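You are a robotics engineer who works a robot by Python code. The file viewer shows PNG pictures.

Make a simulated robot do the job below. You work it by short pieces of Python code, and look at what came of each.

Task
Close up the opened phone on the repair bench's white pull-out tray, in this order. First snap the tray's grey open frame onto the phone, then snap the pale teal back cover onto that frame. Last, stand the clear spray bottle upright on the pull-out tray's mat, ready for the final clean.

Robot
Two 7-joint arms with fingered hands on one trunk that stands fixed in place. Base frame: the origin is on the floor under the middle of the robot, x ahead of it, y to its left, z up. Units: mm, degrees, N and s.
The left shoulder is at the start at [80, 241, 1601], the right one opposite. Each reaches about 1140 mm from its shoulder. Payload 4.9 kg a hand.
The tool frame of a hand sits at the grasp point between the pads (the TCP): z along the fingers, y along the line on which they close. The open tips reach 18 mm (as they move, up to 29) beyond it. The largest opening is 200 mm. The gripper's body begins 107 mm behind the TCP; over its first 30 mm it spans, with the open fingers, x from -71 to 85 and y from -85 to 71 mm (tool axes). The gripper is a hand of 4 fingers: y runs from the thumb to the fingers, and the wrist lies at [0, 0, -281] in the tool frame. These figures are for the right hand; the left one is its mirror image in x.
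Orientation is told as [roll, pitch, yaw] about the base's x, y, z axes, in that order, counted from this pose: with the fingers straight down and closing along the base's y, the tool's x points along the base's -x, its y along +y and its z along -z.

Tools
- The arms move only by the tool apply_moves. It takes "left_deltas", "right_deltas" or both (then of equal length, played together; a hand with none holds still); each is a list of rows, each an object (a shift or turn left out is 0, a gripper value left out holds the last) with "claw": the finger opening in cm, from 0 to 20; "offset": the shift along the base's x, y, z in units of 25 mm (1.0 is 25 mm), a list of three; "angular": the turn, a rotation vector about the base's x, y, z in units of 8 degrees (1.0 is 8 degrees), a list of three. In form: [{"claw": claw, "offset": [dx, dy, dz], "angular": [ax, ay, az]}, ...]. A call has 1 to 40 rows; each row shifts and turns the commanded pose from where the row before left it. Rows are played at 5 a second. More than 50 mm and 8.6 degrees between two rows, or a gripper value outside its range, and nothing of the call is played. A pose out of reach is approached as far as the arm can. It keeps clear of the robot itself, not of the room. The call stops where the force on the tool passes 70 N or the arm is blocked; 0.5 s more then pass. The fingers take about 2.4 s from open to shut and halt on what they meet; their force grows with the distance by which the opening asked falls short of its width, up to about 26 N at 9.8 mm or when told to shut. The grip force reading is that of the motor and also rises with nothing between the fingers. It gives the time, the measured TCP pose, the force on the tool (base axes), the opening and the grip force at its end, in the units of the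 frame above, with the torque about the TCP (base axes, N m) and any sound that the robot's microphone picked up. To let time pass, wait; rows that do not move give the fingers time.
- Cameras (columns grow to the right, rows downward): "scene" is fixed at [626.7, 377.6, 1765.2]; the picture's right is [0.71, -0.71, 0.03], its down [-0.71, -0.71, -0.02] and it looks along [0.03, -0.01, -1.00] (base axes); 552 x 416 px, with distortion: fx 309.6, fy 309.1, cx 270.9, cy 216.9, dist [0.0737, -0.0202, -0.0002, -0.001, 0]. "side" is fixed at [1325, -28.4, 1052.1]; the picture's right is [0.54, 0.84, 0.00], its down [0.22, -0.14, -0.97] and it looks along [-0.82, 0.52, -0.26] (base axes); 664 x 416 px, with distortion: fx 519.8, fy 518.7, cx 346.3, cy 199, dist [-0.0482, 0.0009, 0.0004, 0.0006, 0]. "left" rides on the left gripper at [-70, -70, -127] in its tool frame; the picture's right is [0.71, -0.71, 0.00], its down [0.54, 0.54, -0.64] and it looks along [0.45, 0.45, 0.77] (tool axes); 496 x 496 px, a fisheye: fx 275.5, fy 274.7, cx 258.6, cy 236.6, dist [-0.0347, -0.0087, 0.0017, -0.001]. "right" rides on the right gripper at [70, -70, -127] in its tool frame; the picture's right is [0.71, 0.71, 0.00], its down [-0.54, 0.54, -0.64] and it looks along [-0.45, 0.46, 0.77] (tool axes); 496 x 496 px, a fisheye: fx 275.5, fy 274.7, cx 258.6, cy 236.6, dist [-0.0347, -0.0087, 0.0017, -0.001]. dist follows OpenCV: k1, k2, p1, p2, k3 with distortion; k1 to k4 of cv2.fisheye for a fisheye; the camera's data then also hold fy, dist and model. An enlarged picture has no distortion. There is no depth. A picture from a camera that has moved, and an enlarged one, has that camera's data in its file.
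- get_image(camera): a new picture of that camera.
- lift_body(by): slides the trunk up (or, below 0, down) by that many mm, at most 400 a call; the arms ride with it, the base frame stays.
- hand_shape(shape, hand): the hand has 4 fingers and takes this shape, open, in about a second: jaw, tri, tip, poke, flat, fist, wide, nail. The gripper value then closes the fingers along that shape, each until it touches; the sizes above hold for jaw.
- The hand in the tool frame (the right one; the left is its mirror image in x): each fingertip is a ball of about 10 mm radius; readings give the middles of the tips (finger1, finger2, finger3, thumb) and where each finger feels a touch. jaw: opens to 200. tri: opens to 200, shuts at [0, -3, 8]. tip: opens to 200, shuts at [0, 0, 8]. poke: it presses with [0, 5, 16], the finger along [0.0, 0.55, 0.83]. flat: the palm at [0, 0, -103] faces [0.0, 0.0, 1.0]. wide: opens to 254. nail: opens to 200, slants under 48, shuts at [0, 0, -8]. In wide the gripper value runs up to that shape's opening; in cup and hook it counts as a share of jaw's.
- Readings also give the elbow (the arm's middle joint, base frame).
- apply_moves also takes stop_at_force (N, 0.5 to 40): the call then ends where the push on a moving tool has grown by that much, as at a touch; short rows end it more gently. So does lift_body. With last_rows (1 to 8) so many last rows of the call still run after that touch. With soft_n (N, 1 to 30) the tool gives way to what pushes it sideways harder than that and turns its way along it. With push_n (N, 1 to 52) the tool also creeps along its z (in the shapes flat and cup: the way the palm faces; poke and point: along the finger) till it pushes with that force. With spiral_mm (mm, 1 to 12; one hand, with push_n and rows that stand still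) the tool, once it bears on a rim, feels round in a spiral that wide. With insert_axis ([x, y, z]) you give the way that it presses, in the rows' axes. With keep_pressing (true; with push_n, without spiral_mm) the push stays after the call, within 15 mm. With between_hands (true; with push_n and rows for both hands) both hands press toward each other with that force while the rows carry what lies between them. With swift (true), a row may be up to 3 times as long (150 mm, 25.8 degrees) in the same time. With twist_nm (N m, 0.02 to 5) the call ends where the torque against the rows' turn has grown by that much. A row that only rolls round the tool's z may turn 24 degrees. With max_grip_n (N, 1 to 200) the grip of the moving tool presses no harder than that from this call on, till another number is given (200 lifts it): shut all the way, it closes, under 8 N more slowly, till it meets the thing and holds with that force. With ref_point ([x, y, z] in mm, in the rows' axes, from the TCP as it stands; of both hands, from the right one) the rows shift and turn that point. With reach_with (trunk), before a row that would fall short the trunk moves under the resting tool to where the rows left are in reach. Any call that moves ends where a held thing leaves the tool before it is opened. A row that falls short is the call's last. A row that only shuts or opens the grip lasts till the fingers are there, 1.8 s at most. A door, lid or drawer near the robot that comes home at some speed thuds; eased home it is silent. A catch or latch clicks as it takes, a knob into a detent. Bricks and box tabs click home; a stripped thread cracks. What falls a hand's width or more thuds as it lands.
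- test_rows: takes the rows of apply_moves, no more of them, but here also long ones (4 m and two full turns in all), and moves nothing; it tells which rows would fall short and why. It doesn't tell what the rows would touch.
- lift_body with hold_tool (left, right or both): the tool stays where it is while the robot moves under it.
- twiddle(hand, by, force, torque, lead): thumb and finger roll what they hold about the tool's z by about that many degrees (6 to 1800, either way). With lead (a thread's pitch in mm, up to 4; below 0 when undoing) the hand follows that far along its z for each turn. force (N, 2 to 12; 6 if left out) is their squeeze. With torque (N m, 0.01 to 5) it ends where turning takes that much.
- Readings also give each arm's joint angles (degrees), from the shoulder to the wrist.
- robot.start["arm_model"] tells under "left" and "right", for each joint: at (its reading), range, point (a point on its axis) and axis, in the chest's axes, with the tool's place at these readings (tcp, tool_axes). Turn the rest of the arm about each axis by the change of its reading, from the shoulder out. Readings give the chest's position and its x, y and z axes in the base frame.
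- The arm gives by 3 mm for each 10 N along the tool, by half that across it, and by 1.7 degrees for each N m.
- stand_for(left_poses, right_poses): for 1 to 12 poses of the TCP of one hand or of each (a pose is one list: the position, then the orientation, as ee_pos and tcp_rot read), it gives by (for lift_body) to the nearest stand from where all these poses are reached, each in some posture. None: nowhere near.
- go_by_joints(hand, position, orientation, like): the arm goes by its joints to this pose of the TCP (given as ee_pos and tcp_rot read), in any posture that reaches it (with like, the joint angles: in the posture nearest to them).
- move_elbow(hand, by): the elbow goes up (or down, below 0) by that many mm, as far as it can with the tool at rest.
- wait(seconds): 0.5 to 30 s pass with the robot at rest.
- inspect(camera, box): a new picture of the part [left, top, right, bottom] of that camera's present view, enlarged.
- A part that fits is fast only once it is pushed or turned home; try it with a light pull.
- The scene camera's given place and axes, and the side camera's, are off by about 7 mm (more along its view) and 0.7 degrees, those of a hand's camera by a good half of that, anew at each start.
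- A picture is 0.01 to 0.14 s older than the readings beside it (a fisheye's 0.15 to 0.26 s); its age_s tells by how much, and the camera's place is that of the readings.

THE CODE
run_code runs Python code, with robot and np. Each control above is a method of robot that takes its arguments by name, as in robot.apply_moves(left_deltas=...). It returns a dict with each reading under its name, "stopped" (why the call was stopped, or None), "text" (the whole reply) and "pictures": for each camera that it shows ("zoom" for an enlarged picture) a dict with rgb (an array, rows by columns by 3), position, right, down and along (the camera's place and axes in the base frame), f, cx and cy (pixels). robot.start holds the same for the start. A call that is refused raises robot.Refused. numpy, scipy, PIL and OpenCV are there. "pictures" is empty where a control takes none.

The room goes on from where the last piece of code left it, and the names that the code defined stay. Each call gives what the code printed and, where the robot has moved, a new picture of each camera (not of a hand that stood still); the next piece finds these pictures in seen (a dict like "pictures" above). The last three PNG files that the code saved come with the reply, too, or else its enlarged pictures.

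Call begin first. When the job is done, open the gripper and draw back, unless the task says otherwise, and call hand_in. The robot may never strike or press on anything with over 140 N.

Request:
begin()

```text
The code runs in /workdir/runs/start0.
t: 0.0
left_ee_pos: [455.8, 511.3, 934.7]
left_tcp_rot: [-0.2, 0.1, 0.0]
left_ft_force: [-0.7, -0.6, 0.3]
left_moment: [-0.01, 0.02, 0.01]
left_gripper_width: 199.8
left_finger_force: 0.0
left_shape: jaw
left_fingertips: [[-109.3, 0.5, 9.0], [0.2, 109.7, 7.4], [109.8, 0.2, 7.7], [0.0, -110.4, 7.8]]
left_joint angles: [29.1, 1.1, 6.8, 103.4, -0.1, -104.4, 54.0]
left_elbow: [121.7, 270.0, 1155.5]
right_ee_pos: [494.4, 64.4, 1022.9]
right_tcp_rot: [-0.1, 0.1, 0.0]
right_ft_force: [-0.3, 0.4, -0.7]
right_moment: [-0.06, 0.01, 0.02]
right_gripper_width: 199.8
right_finger_force: 0.0
right_shape: jaw
right_fingertips: [[109.5, -0.1, 7.7], [0.2, 109.1, 7.9], [-109.4, -0.2, 8.5], [-0.1, -110.0, 8.2]]
right_joint angles: [-40.1, 10.0, 4.1, 105.2, -0.8, -115.0, -54.4]
right_elbow: [172.2, -163.9, 1166.7]
trunk travel left (down, up): [-619.0, 221.0]
chest position: [4.2, 2.1, 1600.1]
chest axes: [[1.0, 0.0004, -0.0027], [-0.0004, 1.0, -0.0015], [0.0027, 0.0015, 1.0]]
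at 0 s; pictures: scene, right, left, side
```

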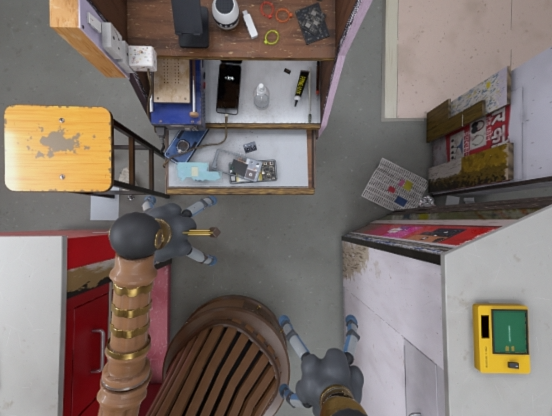

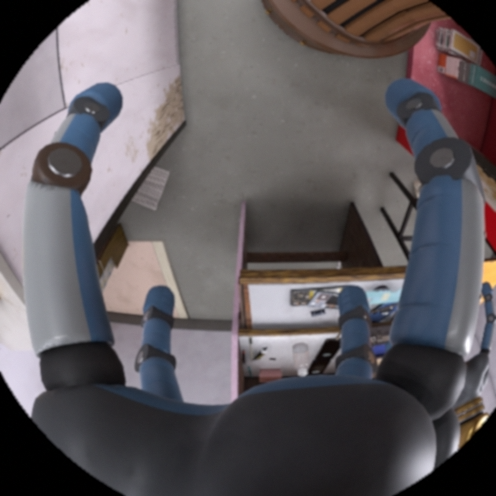

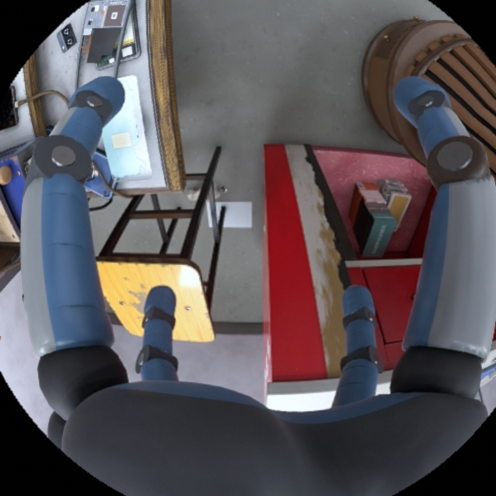

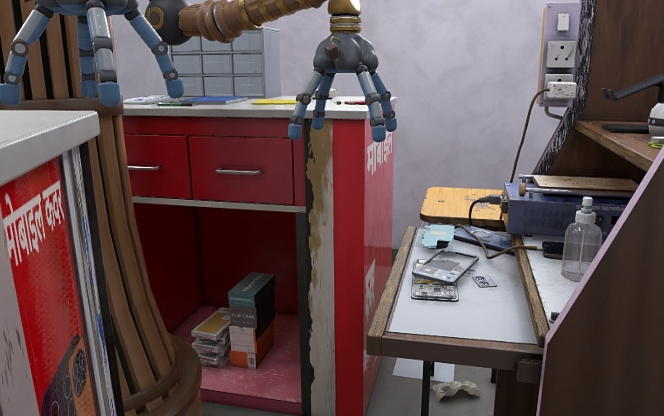

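```python
from PIL import Image
import cv2, os
print(robot.start.keys())
for k,v in robot.start['pictures'].items():
    print(k,{a:b for a,b in v.items() if a!='rgb'})
r1=robot.inspect(camera='scene',box=[160,120,290,200])
r2=robot.inspect(camera='side',box=[390,210,530,320])
r3=robot.inspect(camera='left',box=[30,0,200,210])
print(r1['text']); print(r2['text']); print(r3['text'])
print(robot.start['arm_model'])
```

```text
dict_keys(['stopped', 'text', 't', 'left_ee_pos', 'left_tcp_rot', 'left_ft_force', 'left_moment', 'left_gripper_width', 'left_finger_force', 'left_shape', 'left_fingertips', 'left_joint angles', 'left_elbow', 'right_ee_pos', 'right_tcp_rot', 'right_ft_force', 'right_moment', 'right_gripper_width', 'right_finger_force', 'right_shape', 'right_fingertips', 'right_joint angles', 'right_elbow', 'trunk travel left (down, up)', 'chest position', 'chest axes', 'pictures', 'arm_model'])
scene {'position': array([ 626.7,  377.6, 1765.2]), 'right': array([ 0.7072, -0.7066,  0.0255]), 'down': array([-0.7064, -0.7076, -0.0179]), 'along': array([ 0.0307, -0.0054, -0.9995]), 'f': 309.6, 'cx': 270.9, 'cy': 216.9, 'fy': 309.1, 'dist': array([ 0.0737, -0.0202, -0.0002, -0.001 ,  0.    ]), 'model': 'radial', 'age_s': 0.045}
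right {'position': array([ 421.7,   -6.1, 1150.3]), 'right': array([-0.7069,  0.7073,  0.001 ]), 'down': array([0.5429, 0.5418, 0.6416]), 'along': array([ 0.4533,  0.4542, -0.7669]), 'f': 275.5, 'cx': 258.6, 'cy': 236.6, 'fy': 274.7, 'dist': array([-0.0347, -0.0087,  0.0017, -0.001 ]), 'model': 'fisheye', 'age_s': 0.254}
left {'position': array([ 525.1,  442.9, 1061.4]), 'right': array([-0.7074, -0.7068,  0.0026]), 'down': array([-0.54  ,  0.5428,  0.6433]), 'along': array([-0.456 ,  0.4537, -0.7657]), 'f': 275.5, 'cx': 258.6, 'cy': 236.6, 'fy': 274.7, 'dist': array([-0.0347, -0.0087,  0.0017, -0.001 ]), 'model': 'fisheye', 'age_s': 0.194}
side {'position': array([1325. ,  -28.4, 1052.1]), 'right': array([0.5361, 0.8441, 0.    ]), 'down': array([ 0.2156, -0.1369, -0.9668]), 'along': array([-0.8161,  0.5183, -0.2554]), 'f': 519.8, 'cx': 346.3, 'cy': 199.0, 'fy': 518.7, 'dist': array([-0.0482,  0.0009,  0.0004,  0.0006,  0.    ]), 'model': 'radial', 'age_s': 0.024}
4.28 times; it has an f, cx and cy of its own
3.73 times; it has an f, cx and cy of its own
0.88 times; it has an f, cx and cy of its own
{'left': {'at': [29.13, 1.1, 6.85, 103.38, -0.1, -104.39, 54.02], 'range': [[-107.0, 107.0], [-66.0, 124.0], [-147.0, 147.0], [2.0, 147.0], [-164.0, 164.0], [-115.0, 115.0], [-172.0, 172.0]], 'point': [[75.4, 238.3, 111.0], [75.7, 238.5, 0.7], [78.3, 240.0, -133.4], [117.9, 267.7, -445.5], [229.8, 348.9, -452.1], [449.5, 508.6, -381.1], [449.8, 508.7, -451.1]], 'axis': [[-0.0027, -0.0015, 1.0], [0.4868, -0.8735, 0.0], [-0.0195, -0.0109, 0.9998], [0.5875, -0.8093, 0.0026], [-0.7825, -0.5689, -0.253], [0.5878, -0.809, 0.0009], [-0.0043, -0.002, 1.0]], 'slides': [False, False, False, False, False, False, False], 'tcp': [450.7, 509.2, -661.8], 'tool_axes': [[-1.0, -0.0004, -0.0043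], [-0.0004, 1.0, 0.002], [0.0043, 0.002, -1.0]]}, 'right': {'at': [-40.09, 9.97, 4.15, 105.16, -0.82, -115.01, -54.37], 'range': [[-107.0, 107.0], [-66.0, 124.0], [-147.0, 147.0], [2.0, 147.0], [-164.0, 164.0], [-115.0, 115.0], [-172.0, 172.0]], 'point': [[75.4, -243.5, 110.3], [75.7, -243.4, 0.0], [93.8, -228.2, -132.1], [169.1, -169.0, -433.0], [280.2, -88.5, -414.0], [486.4, 59.5, -294.1], [486.7, 59.6, -364.1]], 'axis': [[0.0027, 0.0015, -1.0], [0.644, -0.7651, 0.0006], [0.1351, 0.113, -0.9844], [0.5878, -0.8089, -0.0122], [0.7345, 0.5273, 0.4271], [0.5829, -0.8125, 0.0008], [0.0042, 0.0021, -1.0]], 'slides': [False, False, False, False, False, False, False], 'tcp': [487.6, 60.1, -574.8], 'tool_axes': [[-1.0, -0.0005, -0.0042], [-0.0005, 1.0, 0.0021], [0.0042, 0.0021, -1.0]]}}
at 0 s; pictures: 002_zoom.png, 003_zoom.png, 004_zoom.png
```

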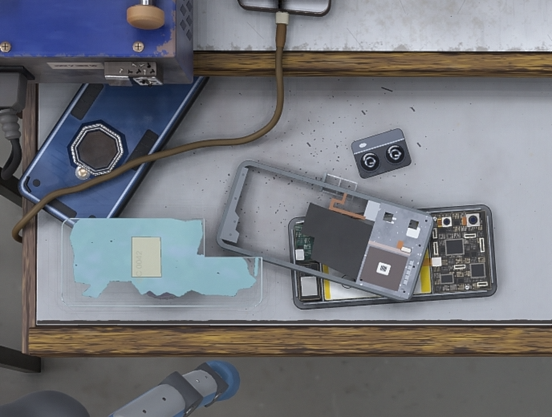

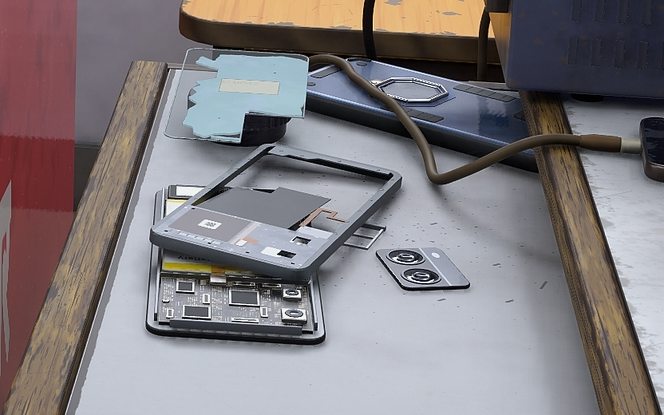

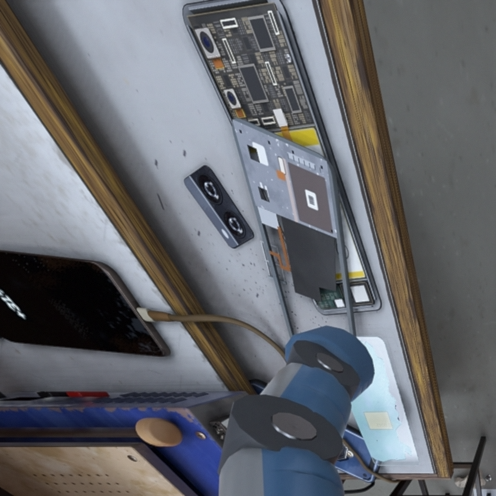

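```python
Z={}
def zoom(cam,box,name=None):
    r=robot.inspect(camera=cam,box=box)
    p=r['pictures']['zoom']
    if name: Z[name]=p
    return p
p=zoom('side',[400,235,490,305],'s1')
print({a:b for a,b in p.items() if a!='rgb'},p['rgb'].shape)
p=zoom('side',[405,212,485,262],'s2')
print({a:b for a,b in p.items() if a!='rgb'},p['rgb'].shape)
p=zoom('scene',[205,135,285,195],'c1')
print({a:b for a,b in p.items() if a!='rgb'},p['rgb'].shape)
```

```text
{'position': array([1325. ,  -28.4, 1052.1]), 'right': array([0.5361, 0.8441, 0.    ]), 'down': array([ 0.2156, -0.1369, -0.9668]), 'along': array([-0.8161,  0.5183, -0.2554]), 'f': 3053.7, 'cx': -250.3, 'cy': -212.2, 'age_s': 0.024} (415, 664, 3)
{'position': array([1325. ,  -28.4, 1052.1]), 'right': array([0.5361, 0.8441, 0.    ]), 'down': array([ 0.2156, -0.1369, -0.9668]), 'along': array([-0.8161,  0.5183, -0.2554]), 'f': 4283.7, 'cx': -483.7, 'cy': -107.4, 'age_s': 0.024} (415, 664, 3)
{'position': array([ 626.7,  377.6, 1765.2]), 'right': array([ 0.7072, -0.7066,  0.0255]), 'down': array([-0.7064, -0.7076, -0.0179]), 'along': array([ 0.0307, -0.0054, -0.9995]), 'f': 2142.3, 'cx': 454.2, 'cy': 566.5, 'age_s': 0.045} (417, 552, 3)
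at 0 s; pictures: 005_zoom.png, 006_zoom.png, 007_zoom.png
```

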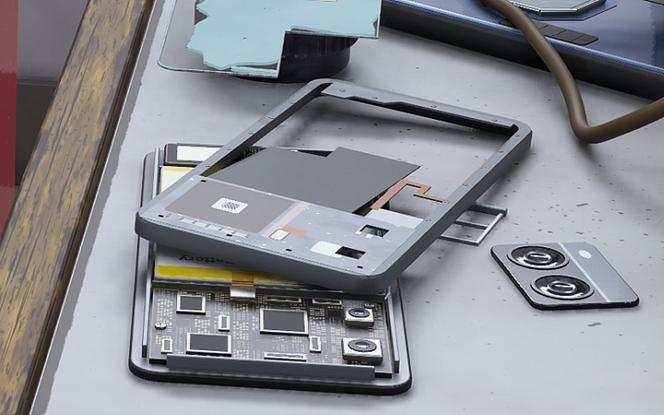

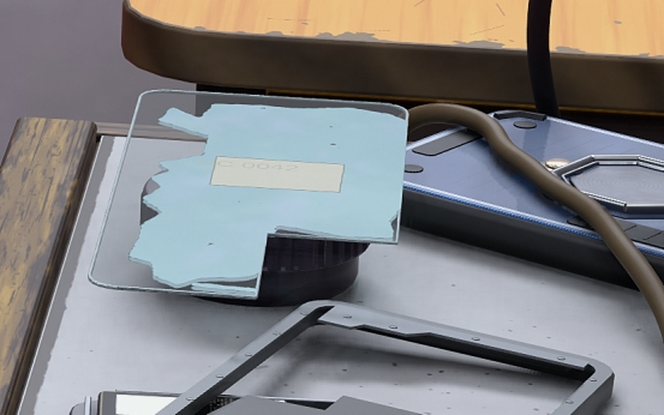

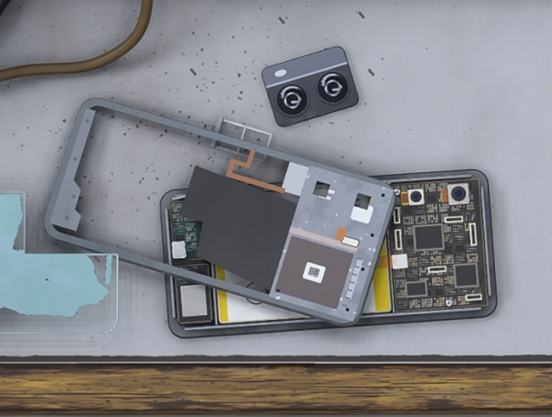

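```python
p=zoom('scene',[160,125,240,185],'c2')
p=zoom('scene',[140,0,340,150],'c3')
p=zoom('side',[480,150,664,320],'s3')
def ray(p,u,v):
    f=p['f']; fy=p.get('fy',f)
    if 'dist' in p:
        K=np.array([[f,0,p['cx']],[0,fy,p['cy']],[0,0,1.]])
        pt=np.array([[[u,v]]],float)
        if p['model']=='fisheye':
            x,y=cv2.fisheye.undistortPoints(pt,K,np.array(p['dist'],float))[0,0]
        else:
            x,y=cv2.undistortPoints(pt,K,np.array(p['dist'],float))[0,0]
    else:
        x=(u-p['cx'])/f; y=(v-p['cy'])/fy
    d=x*np.array(p['right'])+y*np.array(p['down'])+np.array(p['along'])
    return np.array(p['position'],float),d/np.linalg.norm(d)
def tri(*obs):
    A=np.zeros((3,3));b=np.zeros(3);R=[]
    for p,u,v in obs:
        o,d=ray(p,u,v);M=np.eye(3)-np.outer(d,d);A+=M;b+=M@o;R.append((o,M))
    X=np.linalg.solve(A,b)
    return X,[round(float(np.linalg.norm(M@(X-o))),1) for o,M in R]
def onz(p,u,v,z):
    o,d=ray(p,u,v);return o+d*(z-o[2])/d[2]
def proj(p,X):
    X=np.atleast_2d(np.array(X,float))-np.array(p['position'])
    C=np.stack([X@np.array(p['right']),X@np.array(p['down']),X@np.array(p['along'])],1)
    f=p['f']; fy=p.get('fy',f)
    if 'dist' in p:
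        K=np.array([[f,0,p['cx']],[0,fy,p['cy']],[0,0,1.]])
        if p['model']=='fisheye':
            return cv2.fisheye.projectPoints(C[None],np.zeros(3),np.zeros(3),K,np.array(p['dist'],float))[0][0]
        return cv2.projectPoints(C,np.zeros(3),np.zeros(3),K,np.array(p['dist'],float))[0][:,0]
    return np.stack([C[:,0]/C[:,2]*f+p['cx'],C[:,1]/C[:,2]*fy+p['cy']],1)
np.set_printoptions(precision=1,suppress=True)
s1,c1=Z['s1'],Z['c1']
for n,a,b in [('cam1',(362,346),(458,193)),('cam2',(360,311),(416,196)),('lens1',(560,286),(332,87)),('lens2',(537,256),(292,100)),('QR',(229,205),(313,271)),('sim',(506,210),(220,119)),('frameBL',(322,80),(47,228)),('frameTL',(529,126),(88,100)),('frameTR',(383,277),(393,187)),('frameBR',(138,214),(355,322))]:
    print(n,tri((s1,*a),(c1,*b)))
```

```text
cam1 (array([791. , 501.1, 707.2]), [0.6, 0.6])
cam2 (array([775.3, 514.8, 707.6]), [0.3, 0.3])
lens1 (array([784.2, 582.8, 702.1]), [1.1, 1.1])
lens2 (array([765.8, 592.6, 702. ]), [0.7, 0.7])
QR (array([712.3, 523.4, 714.1]), [0.4, 0.4])
sim (array([734.4, 611.8, 700.5]), [0.0, 0.0])
frameBL (array([634.6, 631.5, 706.4]), [0.7, 0.7])
frameTL (array([694.1, 663.6, 703.2]), [0.2, 0.2])
frameTR (array([770.4, 526.1, 712.8]), [0.7, 0.7])
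frameBR (array([709.4, 491.3, 717.4]), [0.4, 0.4])
at 0 s; pictures: 008_zoom.png, 009_zoom.png, 010_zoom.png
```

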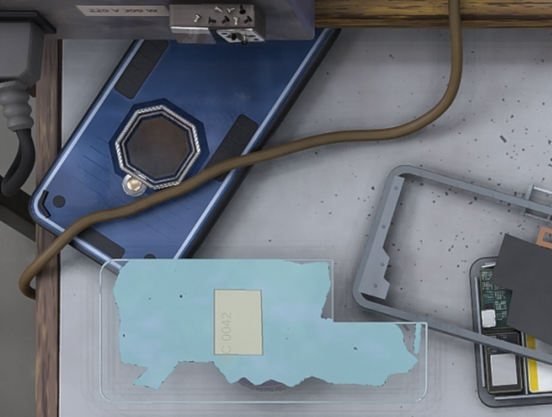

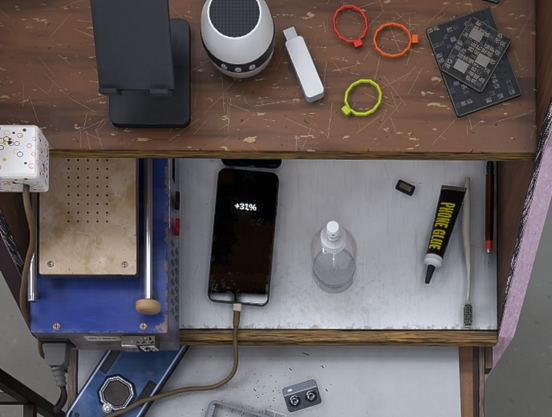

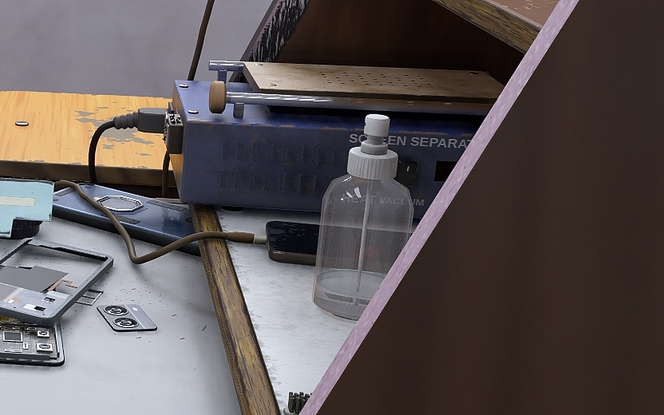

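```python
S2=np.sqrt(.5)
def B(X):
    X=np.array(X,float); return np.stack([(X[...,0]-X[...,1])*S2,(X[...,0]+X[...,1])*S2,X[...,2]],-1)
def W(b):
    b=np.array(b,float); return np.stack([(b[...,0]+b[...,1])*S2,(b[...,1]-b[...,0])*S2,b[...,2]],-1)
s2,c2,c3,s3=Z['s2'],Z['c2'],Z['c3'],Z['s3']
def T(n,*o):
    X,e=tri(*o); print(n,B(X),e); return B(X)
T('cov notch in',(s2,268,233),(c2,333,322))
T('cov notch top',(s2,398,243),(c2,332,260))
T('cov notch right',(s2,257,298),(c2,427,323))
T('lab1',(s2,216,156),(c2,214,354))
T('lab2',(s2,343,164),(c2,214,290))
T('lab3',(s2,340,192),(c2,262,290))
T('lab4',(s2,210,184),(c2,263,355))
T('bottle top',(s3,377,117),(c3,333,226))
T('knob',(s3,217,97),(c3,148,306))
T('plate corner',(s3,246,64),(c3,40,275))
T('plate corner2',(s3,256,87),(c3,137,275))
T('plug',(s3,260,238),(c3,237,306))
T('machine corner',(s3,184,115),(c3,168,336))
sc=robot.start['pictures']['scene']; sd=robot.start['pictures']['side']
T('tray front right',(sd,367,336),(sc,314,194))
T('tray front left',(sd,408,227),(sc,167,194))
for n,a,b in [('cam1',(362,346),(458,193)),('cam2',(360,311),(416,196)),('frameBL',(322,80),(47,228)),('frameTL',(529,126),(88,100)),('frameTR',(383,277),(393,187)),('frameBR',(138,214),(355,322))]:
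    T(n,(s1,*a),(c1,*b))
print(B(robot.start['left_ee_pos']),B(robot.start['right_ee_pos']),B([80,241,1601]),B([80,-241,1601]))
def ortho(p,z,u0,u1,v0,v1,s=4,grid=20):
    us=np.arange(u0,u1,1/s); vs=np.arange(v1,v0,-1/s)
    U,V=np.meshgrid(us,vs)
    P=W(np.stack([U,V,np.full_like(U,z)],-1)).reshape(-1,3)
    q=proj(p,P).reshape(len(vs),len(us),2).astype(np.float32)
    im=cv2.remap(np.ascontiguousarray(p['rgb']),q[...,0],q[...,1],cv2.INTER_CUBIC)
    if grid:
        for u in range(int(np.ceil(u0/grid)*grid),int(u1),grid):
            x=int((u-u0)*s); cv2.line(im,(x,0),(x,8),(255,0,0),1); cv2.putText(im,str(u),(x+2,18),0,0.35,(255,0,0),1)
            for v in range(int(np.ceil(v0/grid)*grid),int(v1),grid):
                y=int((v1-v)*s); cv2.drawMarker(im,(x,y),(255,0,0),cv2.MARKER_CROSS,5,1)
        for v in range(int(np.ceil(v0/grid)*grid),int(v1),grid):
            y=int((v1-v)*s); cv2.putText(im,str(v),(0,y),0,0.35,(255,0,0),1)
    return im
def save(im,n): Image.fromarray(im).save(n+'.png')
save(ortho(sc,700,-400,700,300,1400,s=0.9,grid=100),'o1')
```

```text
cov notch in [ -6.4 881.6 719.3] [0.3, 0.3]
cov notch top [ -7.1 911.6 718.9] [0.1, 0.1]
cov notch right [ 38.8 881.4 719.4] [0.4, 0.4]
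lab1 [-63.6 866.  718.6] [0.3, 0.3]
lab2 [-63.7 896.9 718.8] [0.3, 0.3]
lab3 [-40.6 897.  719.2] [0.3, 0.3]
lab4 [-40.  865.8 719.1] [0.5, 0.5]
bottle top [ 170.3 1105.1  862.6] [3.1, 3.1]
knob [ -30.8 1034.2  822.7] [1.6, 1.6]
plate corner [-146.7 1067.6  825.6] [0.1, 0.1]
plate corner2 [ -41.2 1064.4  830.1] [2.4, 2.4]
plug [  56. 1063.  740.] [2.4, 2.4]
machine corner [ -11.4 1007.1  811.1] [0.3, 0.3]
tray front right [351.7 809.  702.6] [0.7, 0.7]
tray front left [-150.4  808.8  695.5] [1.8, 1.8]
cam1 [205.  913.7 707.2] [0.6, 0.6]
cam2 [184.2 912.2 707.6] [0.3, 0.3]
frameBL [  2.2 895.3 706.4] [0.7, 0.7]
frameTL [ 21.6 960.1 703.2] [0.2, 0.2]
frameTR [172.7 916.7 712.8] [0.7, 0.7]
frameBR [154.2 849.  717.4] [0.4, 0.4]
[-39.2 683.8 934.7] [ 304.1  395.1 1022.9] [-113.8  227.  1601. ] [ 227.  -113.8 1601. ]
at 0 s; pictures: o1.png
```

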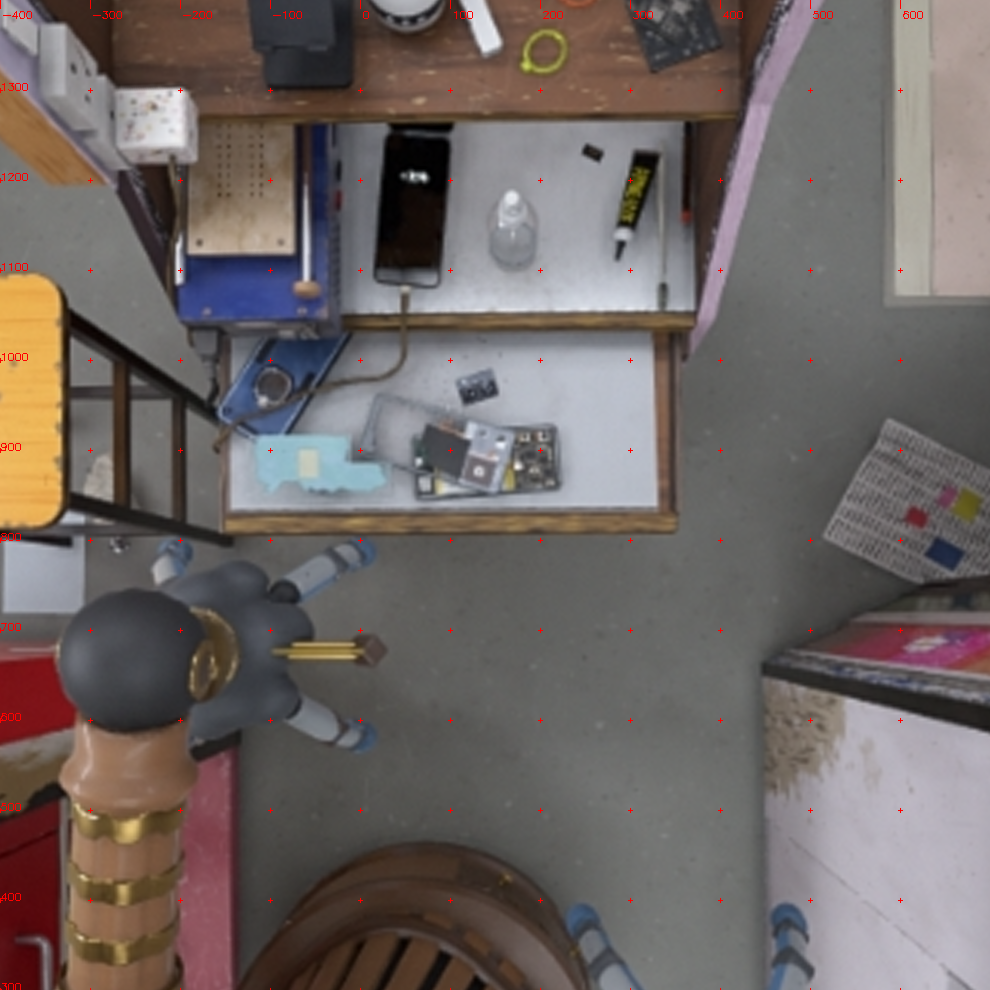

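```python
from scipy.spatial.transform import Rotation as Rot
R0=np.diag([-1.,1,-1])
def RM(rpy): return Rot.from_euler('xyz',rpy,degrees=True).as_matrix()@R0
def RPY(R): return Rot.from_matrix(R@R0).as_euler('xyz',degrees=True)
poses=[list(W([140,890,720]))+[0,0,-45],list(W([-40,880,730]))+[0,0,-45],list(W([90,900,720]))+[0,0,-62],list(W([140,890,850]))+[0,0,-45]]
print(robot.stand_for(left_poses=poses))
print('cab floor corner',B(onz(sc,342,240,0)))
T('cab top corner',(sd,97,112),(sc,443,255))
T('red top corner',(sd,365,112),(sc,66,237))
T('red top corner2',(sd,396,98),(sc,0,236))
for z in (880,900,920,940): print('shelf',z,B(onz(c3,300,152,z)), proj(sd,onz(c3,300,152,z)))
p=zoom('side',[500,60,664,260],'s4')
```

```text
{'stopped': None, 'text': 'by: -500.0', 'by': -500.0, 'pictures': {}}
cab floor corner [627.4 610.    0. ]
cab top corner [ 605.7  635.2 1017. ] [3.7, 3.7]
red top corner [-330.5  675.   931.4] [2.3, 2.3]
red top corner2 [-472.2  706.4  955.9] [29.8, 29.8]
shelf 880 [ 136.7 1177.3  880. ] [[636.9 183.3]]
shelf 900 [ 137.6 1166.7  900. ] [[631.3 169.9]]
shelf 920 [ 138.5 1156.2  920. ] [[625.7 156.4]]
shelf 940 [ 139.4 1145.6  940. ] [[620.1 142.8]]
at 0 s; pictures: scene, side, 012_zoom.png
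```

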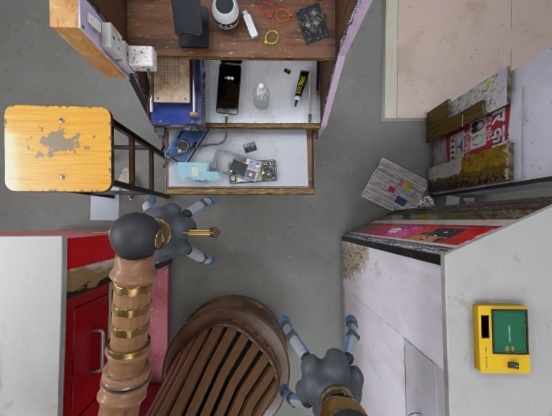

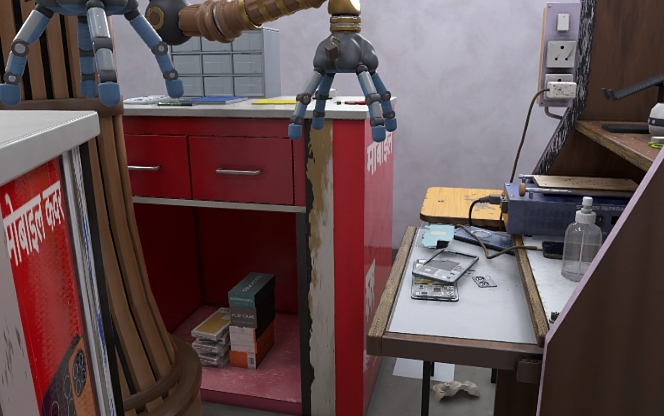

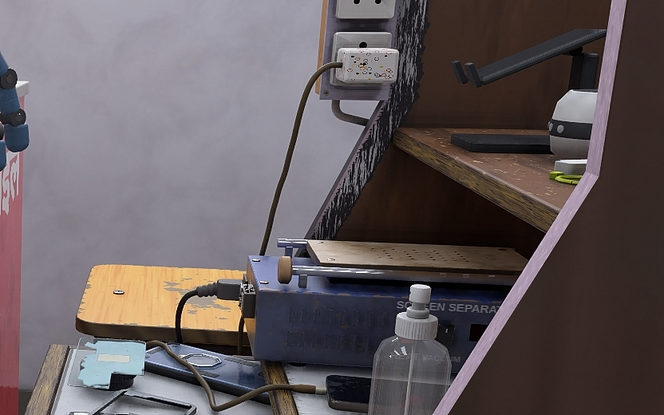

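```python
last=robot.start
def upd(r):
    global last
    if 'left_ee_pos' in r: last=r
    return r
def show(r=None,h='left'):
    r=r or last
    print('t',r.get('t'),'stop:',r.get('stopped'),'| B',B(r[h+'_ee_pos']),'rot',r[h+'_tcp_rot'],'F(b)',B(r[h+'_ft_force']),'M',r[h+'_moment'],'w',r[h+'_gripper_width'],'gf',r[h+'_finger_force'])
    for l in r['text'].split('\n'):
        if any(k in l.lower() for k in ('sound','touch','click','heard','short','felt','thud')): print('   ',l)
def rows_to(pb=None,rpy=None,claw=None,step=25,astep=6,frm=None,h='left',R=None):
    p0=np.array(last[h+'_ee_pos'],float); Ra=RM(last[h+'_tcp_rot'])
    if frm is not None: p0,Ra=W(frm[0]),(RM(frm[1]) if np.shape(frm[1])==(3,) else frm[1])
    p1=p0 if pb is None else W(pb)
    Rb=R if R is not None else (Ra if rpy is None else RM(rpy))
    rv=np.degrees(Rot.from_matrix(Rb@Ra.T).as_rotvec())
    n=max(1,int(np.ceil(max(np.linalg.norm(p1-p0)/step,np.linalg.norm(rv)/astep))))
    rows=[]
    for i in range(n):
        d={'offset':((p1-p0)/n/25).tolist(),'angular':(rv/n/8).tolist()}
        if claw is not None: d['claw']=claw/10
        rows.append(d)
    return rows
def go(pb=None,rpy=None,claw=None,step=25,astep=6,h='left',R=None,**kw):
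    r=upd(robot.apply_moves(**{h+'_deltas':rows_to(pb,rpy,claw,step,astep,h=h,R=R)},**kw)); show(r,h); return r
def rel(db,n=1,claw=None,rv=(0,0,0),hold=0,h='left',**kw):
    rows=[{'offset':(W(db)/n/25).tolist(),'angular':(W(rv)/n/8).tolist()} for i in range(n)]+[{} for i in range(hold)]
    if claw is not None:
        for d in rows: d['claw']=claw/10
    r=upd(robot.apply_moves(**{h+'_deltas':rows},**kw)); show(r,h); return r
go([100,720,950],[0,0,-45])
r=upd(robot.lift_body(by=-350,hold_tool='left')); print(r['text'])
```

```text
t 2.9 stop: None | B [ 99.3 719.3 952. ] rot [0.3, 0.0, -45.0] F(b) [-0.1  0.1  0.1] M [0.04, 0.0, 0.0] w 199.8 gf 0.1
t: 4.6
left_ee_pos: [580.5, 439.0, 952.7]
left_tcp_rot: [0.3, 0.0, -45.0]
left_ft_force: [-1.0, 0.5, 0.3]
left_moment: [0.02, 0.03, 0.01]
left_gripper_width: 199.8
left_finger_force: 0.0
left_shape: jaw
left_fingertips: [[-109.3, 0.5, 9.0], [0.2, 109.7, 7.4], [109.8, 0.2, 7.7], [0.0, -110.4, 7.8]]
left_joint angles: [23.0, 12.4, -1.8, 101.0, 0.3, -113.0, 23.8]
left_elbow: [207.0, 291.7, 1108.2]
left hand out of reach, approached as far as the arm can: row 1
right_ee_pos: [492.3, 62.4, 959.0]
right_tcp_rot: [-0.1, 0.1, 0.1]
right_ft_force: [0.2, -0.5, -0.7]
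right_moment: [0.01, -0.01, 0.03]
right_gripper_width: 199.8
right_finger_force: 0.1
right_shape: jaw
right_fingertips: [[109.5, -0.1, 7.7], [0.2, 109.1, 7.9], [-109.4, -0.2, 8.5], [-0.1, -110.0, 8.2]]
right_joint angles: [-40.4, 10.0, 4.5, 105.2, -0.9, -115.2, -54.4]
right_elbow: [171.2, -168.7, 1103.0]
trunk travel left (down, up): [-554.0, 286.0]
chest position: [4.4, 2.0, 1536.6]
chest axes: [[1.0, 0.0, -0.0031], [0.0, 1.0, -0.0014], [0.0031, 0.0014, 1.0]]
at 5 s; pictures: scene, right, left, side
```

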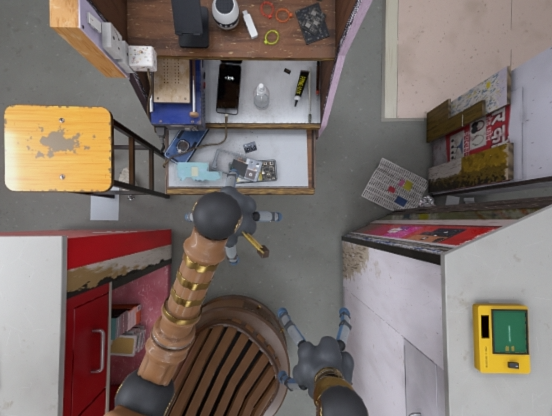

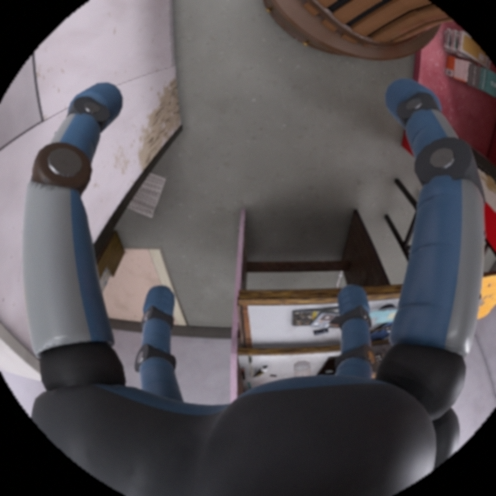

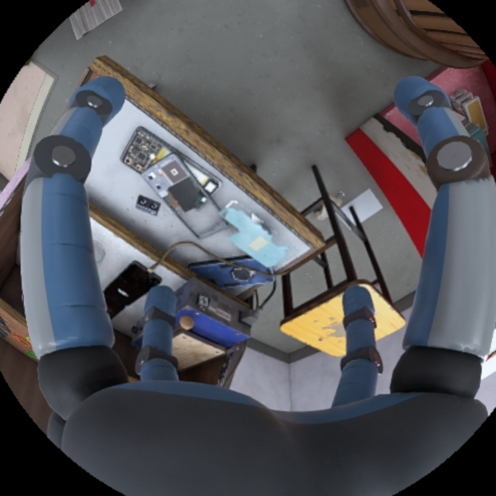

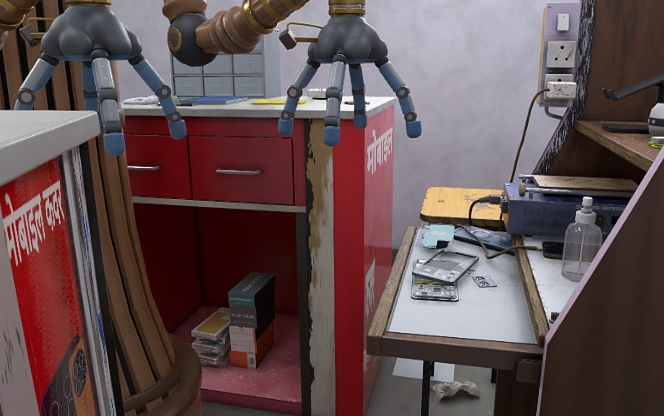

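```python
go([120,850,950],[0,0,-45])
r=upd(robot.lift_body(by=-70)); show()
r=upd(robot.lift_body(by=-160,hold_tool='left')); show(); print(r['chest position'],r['left_joint angles'],r['right_ee_pos'])
for sh in ['tip','nail','tri','jaw']:
    r=upd(robot.hand_shape(shape=sh,hand='left')); print(sh,r['left_gripper_width'],r['left_fingertips'])
    for c in (160,100,70,40):
        r=upd(robot.apply_moves(left_deltas=[{'claw':c/10}]+[{}]*3)); print('  ',c,r['left_gripper_width'],r['left_fingertips'])
r=upd(robot.apply_moves(left_deltas=[{'claw':20}]+[{}]*3)); show()
```

```text
t 6.3 stop: None | B [118.5 848.7 948.8] rot [-0.2, 0.1, -45.0] F(b) [ 0.2  0.5 -0.1] M [0.0, 0.01, 0.0] w 199.8 gf 0.1
t 7.7 stop: None | B [118.8 848.4 877.5] rot [-0.1, 0.1, -45.0] F(b) [ 0.3  0.7 -0.5] M [0.0, -0.02, 0.0] w 199.8 gf 0.1
t 9.4 stop: None | B [118.8 848.8 877.5] rot [-0.1, 0.1, -45.0] F(b) [0.9 0.2 0.2] M [0.0, -0.01, -0.02] w 199.8 gf 0.1
[4.7, 1.9, 1396.0] [25.2, 31.0, -1.1, 82.9, 0.6, -113.8, 21.0] [492.3, 62.8, 815.8]
tip 199.8 [[-142.4, -0.1, -10.1], [0.2, 109.7, 7.4], [142.4, 0.5, -10.1], [0.0, -110.4, 7.8]]
   160 159.7 [[-144.6, 0.6, -11.8], [-0.1, 89.1, 8.8], [143.9, -0.2, -12.1], [-0.3, -90.2, 8.4]]
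   100 100.6 [[-143.7, 0.0, -10.9], [0.3, 58.5, 8.3], [143.7, -0.4, -11.0], [-0.8, -59.5, 7.8]]
   70 69.7 [[-146.0, -0.1, -12.7], [-0.4, 43.5, 8.3], [146.4, -0.5, -12.7], [-0.1, -45.3, 8.2]]
   40 39.9 [[-141.9, -0.3, -10.5], [-1.1, 28.8, 7.7], [143.4, 0.5, -11.8], [-0.5, -29.8, 7.8]]
nail 189.7 [[-145.3, 0.2, -12.6], [-0.3, 108.7, 8.4], [146.9, -0.4, -14.2], [-0.3, -108.5, 9.1]]
   160 159.8 [[-143.7, 0.2, -10.9], [-0.2, 89.8, 8.3], [145.3, 0.6, -12.3], [-0.4, -89.6, 8.2]]
   100 99.3 [[-146.2, 0.3, -14.4], [0.0, 59.4, 8.6], [146.3, -0.1, -12.4], [-0.2, -59.9, 8.1]]
   70 70.3 [[-146.2, -0.1, -13.2], [0.8, 45.2, 7.1], [144.1, -0.1, -11.6], [0.0, -44.7, 7.9]]
   40 39.8 [[-142.7, -0.3, -10.1], [-0.3, 29.2, -7.9], [143.5, 0.3, -10.5], [-0.1, -29.4, -8.0]]
tri 190.4 [[-109.9, 0.2, 7.9], [-1.0, 108.8, 9.3], [110.2, 0.1, 8.0], [0.2, -109.0, 9.1]]
   160 158.4 [[-89.0, 0.2, 7.9], [-0.5, 88.6, 8.1], [89.5, -0.9, 8.1], [-0.2, -89.4, 8.1]]
   100 99.9 [[-59.2, -0.4, 7.9], [0.0, 59.0, 7.9], [58.4, 0.3, 8.5], [1.1, -60.1, 7.7]]
   70 71.0 [[-43.6, 0.2, 7.8], [-0.7, 44.2, 7.9], [44.7, 0.1, 8.1], [0.2, -43.8, 7.8]]
   40 39.7 [[-30.0, 0.0, 8.2], [-0.3, 31.5, 8.5], [30.1, -0.1, 8.1], [-0.6, -30.9, 7.6]]
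jaw 189.2 [[-108.3, 0.1, 9.1], [0.1, 108.1, 8.2], [108.0, 0.1, 9.3], [-0.1, -109.5, 8.1]]
   160 158.8 [[-89.7, 0.5, 7.9], [-0.3, 88.3, 8.1], [89.3, 0.7, 8.5], [0.3, -90.3, 7.3]]
   100 100.5 [[-59.8, 0.0, 6.9], [-0.3, 60.2, 8.4], [59.7, 0.4, 7.9], [0.3, -60.4, 8.4]]
   70 69.1 [[-45.1, 0.4, 8.3], [0.0, 44.8, 7.7], [45.0, 0.2, 7.7], [0.7, -45.1, 8.1]]
   40 40.2 [[-28.9, -0.1, 7.2], [0.0, 29.8, 7.7], [30.0, 0.3, 7.9], [-0.2, -30.3, 8.3]]
t 47.9 stop: None | B [119.  847.6 876.2] rot [-0.1, 0.1, -45.0] F(b) [ 0.4 -0.3 -0.7] M [-0.03, -0.02, 0.01] w 199.9 gf 0.1
at 48 s; pictures: scene, right, left, side
```

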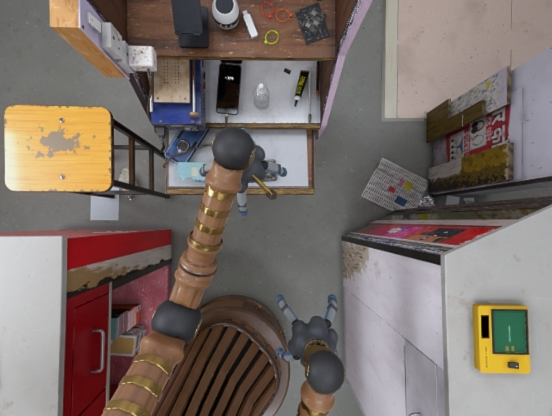

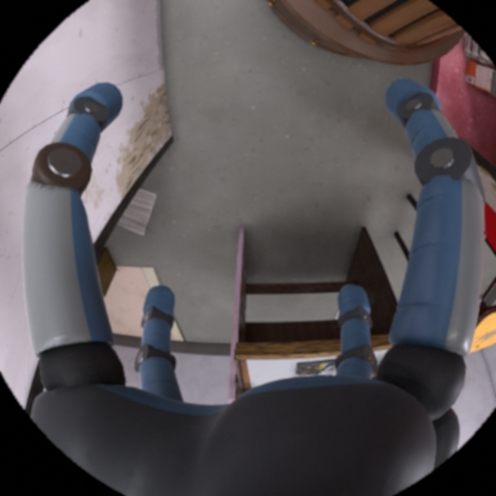

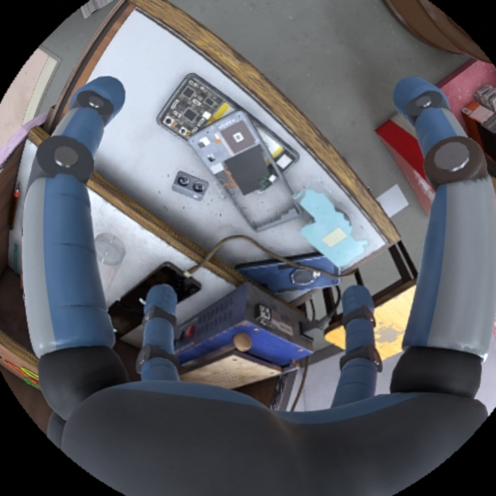

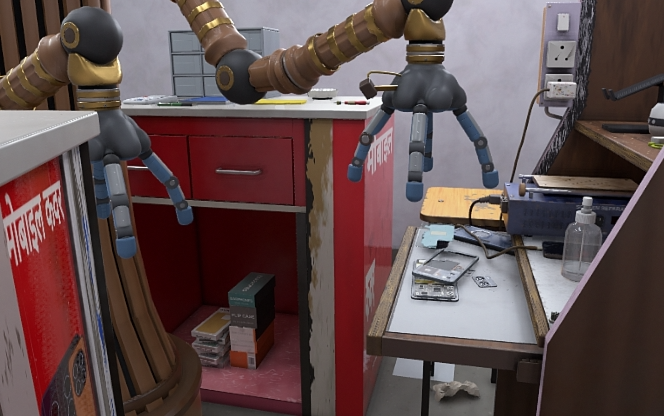

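```python
r=upd(robot.hand_shape(shape='tip',hand='left'))
go([130,880,790],[0,0,-45])
r=upd(robot.lift_body(by=-60,hold_tool='left')); show(); print(r['chest position'],r['left_joint angles'],r['right_ee_pos'])
robot.wait(seconds=0.5)
p=robot.get_image(camera='left')['pictures']['left']; Z['L1']=p
print({a:b for a,b in p.items() if a!='rgb'})
q=proj(p,W([[60,840,705],[230,840,705],[230,935,705],[60,935,705],[0,890,705],[20,965,705]])); print(q)
a=zoom('left',[170,50,330,210],'L1a'); print({k:b for k,b in a.items() if k!='rgb'})
b=zoom('left',[200,150,380,330],'L1b')
```

```text
t 50.1 stop: None | B [131.  878.8 791.5] rot [-0.2, -0.2, -45.0] F(b) [-0.2  0.1 -0.4] M [0.02, 0.0, 0.0] w 199.9 gf 0.1
t 51.7 stop: None | B [130.2 879.1 792.6] rot [0.0, -0.3, -45.0] F(b) [-0.6  0.4  0.3] M [-0.01, 0.02, 0.03] w 199.9 gf 0.0
[5.4, 3.1, 1336.3] [25.0, 34.3, -0.7, 73.4, 0.7, -107.5, 20.8] [492.1, 63.2, 756.1]
{'position': array([714. , 432.2, 919.6]), 'right': array([-1.,  0., -0.]), 'down': array([-0. ,  0.8,  0.6]), 'along': array([ 0. ,  0.6, -0.8]), 'f': 275.5, 'cx': 258.6, 'cy': 236.6, 'fy': 274.7, 'dist': array([-0., -0.,  0., -0.]), 'model': 'fisheye', 'age_s': 0.199}
[[343.6 186.7]
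 [201.8  50.6]
 [132.5 136.6]
 [269.2 241.9]
 [336.8 249.1]
 [274.2 274. ]]
{'position': array([714. , 432.2, 919.6]), 'right': array([-1.,  0., -0.]), 'down': array([-0. ,  0.8,  0.6]), 'along': array([ 0. ,  0.6, -0.8]), 'f': 636.9, 'cx': 275.6, 'cy': 557.6, 'age_s': 0.199}
at 52 s; pictures: scene, right, left, side, 047_zoom.png, 048_zoom.png
```

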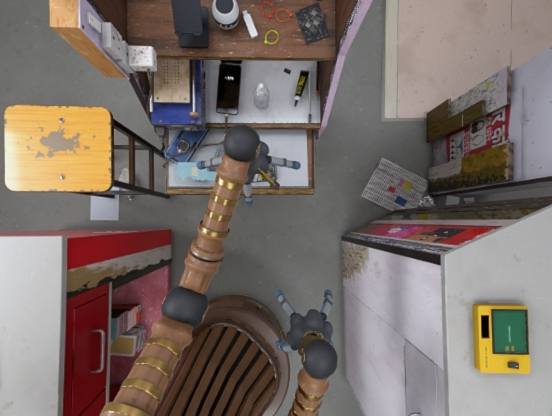

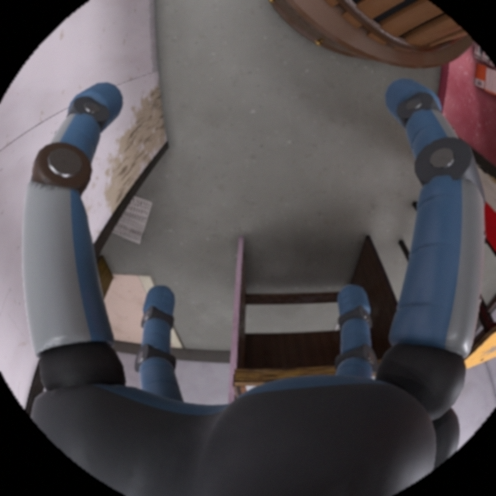

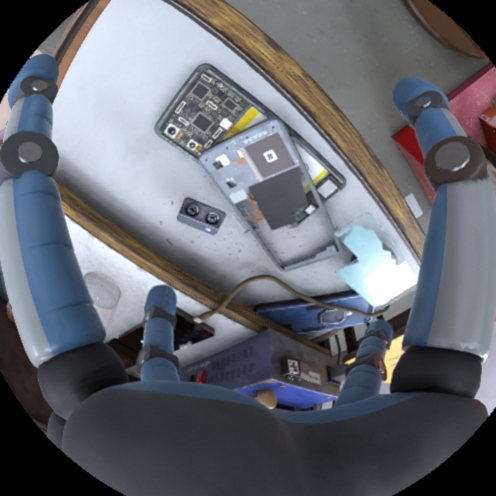

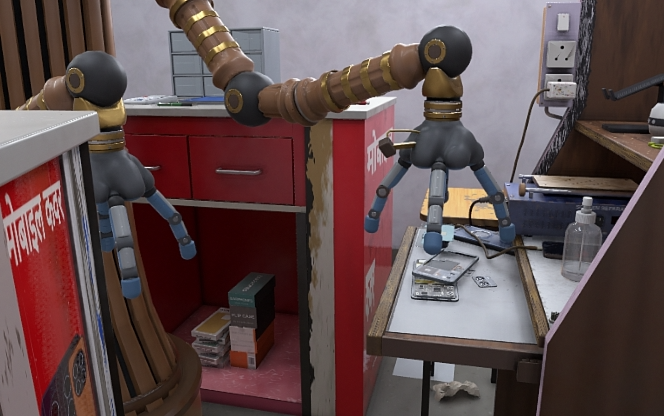

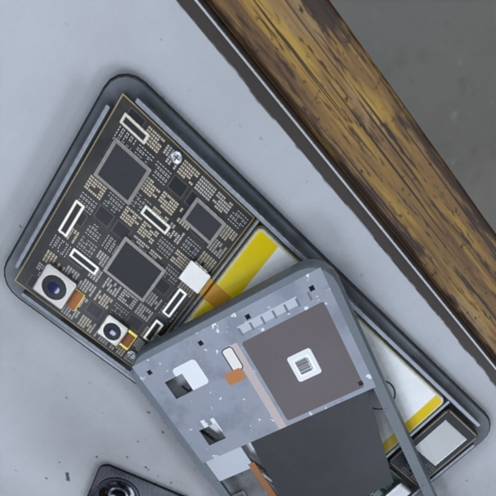

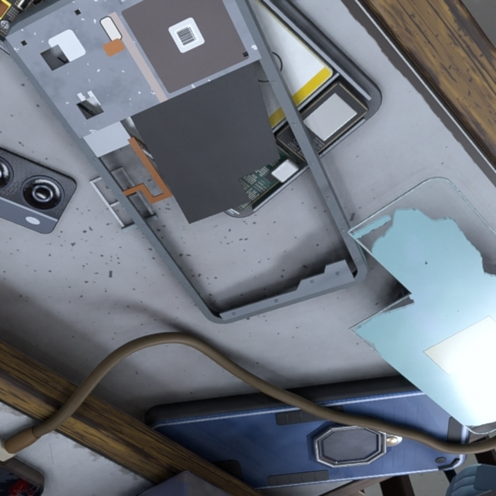

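```python
np.set_printoptions(precision=2,suppress=True)
def pose(r=None,h='left'):
    r=r or last; return np.array(r[h+'_ee_pos'],float),RM(r[h+'_tcp_rot'])
def zbox(cam,pts,pad=2,base=None,minw=0):
    p=base
    q=proj(p,W(pts)); lo=q.min(0)-pad; hi=q.max(0)+pad
    Hh,Ww=p['rgb'].shape[:2]
    c=(lo+hi)/2; s=np.maximum(hi-lo,minw); lo=c-s/2; hi=c+s/2
    box=[int(max(0,lo[0])),int(max(0,lo[1])),int(min(Ww,np.ceil(hi[0]))),int(min(Hh,np.ceil(hi[1])))]
    return zoom(cam,box)
def snap(cam): return robot.get_image(camera=cam)['pictures'][cam]
def tiles(cam,u0,u1,v0,v1,z,nu,nv):
    base=snap(cam); out=[]
    us=np.linspace(u0,u1,nu+1); vs=np.linspace(v0,v1,nv+1)
    for i in range(nu):
        for j in range(nv):
            pts=[[a,b,c] for a in np.linspace(us[i],us[i+1],3) for b in np.linspace(vs[j],vs[j+1],3) for c in (z-4,z+4)]
            try: out.append(zbox(cam,pts,base=base))
            except Exception as e: print('tile fail',e)
    return {'base':base,'tiles':out,'cam':cam,'pose':pose()}
VIEWS=[]
def view():
    upd(robot.wait(seconds=0.5))
    v=tiles('left',40,230,835,1000,707,3,2); VIEWS.append(v); return v
view()
for pb,yaw in [([150,900,770],-20),([150,890,800],10),([100,900,770],-70),([150,890,800],-100),([200,900,765],-45),([60,890,775],-45)]:
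    go(pb,[0,0,yaw]); view()
go([130,880,790],[0,0,-45])
print(len(VIEWS),last['t'])
```

```text
t 54.1 stop: None | B [149.69 901.35 769.5 ] rot [-0.1, 0.4, -20.1] F(b) [0.   0.42 0.2 ] M [0.01, 0.02, 0.01] w 199.9 gf 0.0
t 56.1 stop: None | B [149.34 888.55 799.9 ] rot [0.0, -0.5, 10.3] F(b) [ 0.28  0.   -1.3 ] M [0.01, -0.01, -0.04] w 199.9 gf 0.1
t 59.8 stop: None | B [100.97 901.14 769.  ] rot [0.1, 0.3, -70.2] F(b) [-0.85 -0.14 -0.2 ] M [-0.04, 0.02, 0.0] w 199.9 gf 0.1
t 61.8 stop: None | B [150.12 889.33 800.2 ] rot [0.1, -0.4, -100.3] F(b) [ 0.78 -0.07 -1.  ] M [0.0, 0.03, 0.0] w 199.9 gf 0.0
t 64.7 stop: None | B [198.77 901.91 763.9 ] rot [-0.4, 0.2, -44.6] F(b) [0.42 0.   0.  ] M [0.0, 0.03, 0.04] w 199.9 gf 0.0
t 67.0 stop: None | B [ 62.01 890.74 775.4 ] rot [0.1, 0.3, -45.1] F(b) [-0.85 -1.13 -0.4 ] M [0.07, -0.01, 0.0] w 199.9 gf 0.1
t 68.5 stop: None | B [130.6  877.87 790.4 ] rot [0.0, -0.1, -44.8] F(b) [ 0.28  0.42 -0.1 ] M [-0.02, 0.0, 0.01] w 199.9 gf 0.1
7 68.5
at 68 s; pictures: scene, side, 109_zoom.png, 110_zoom.png, 111_zoom.png
```

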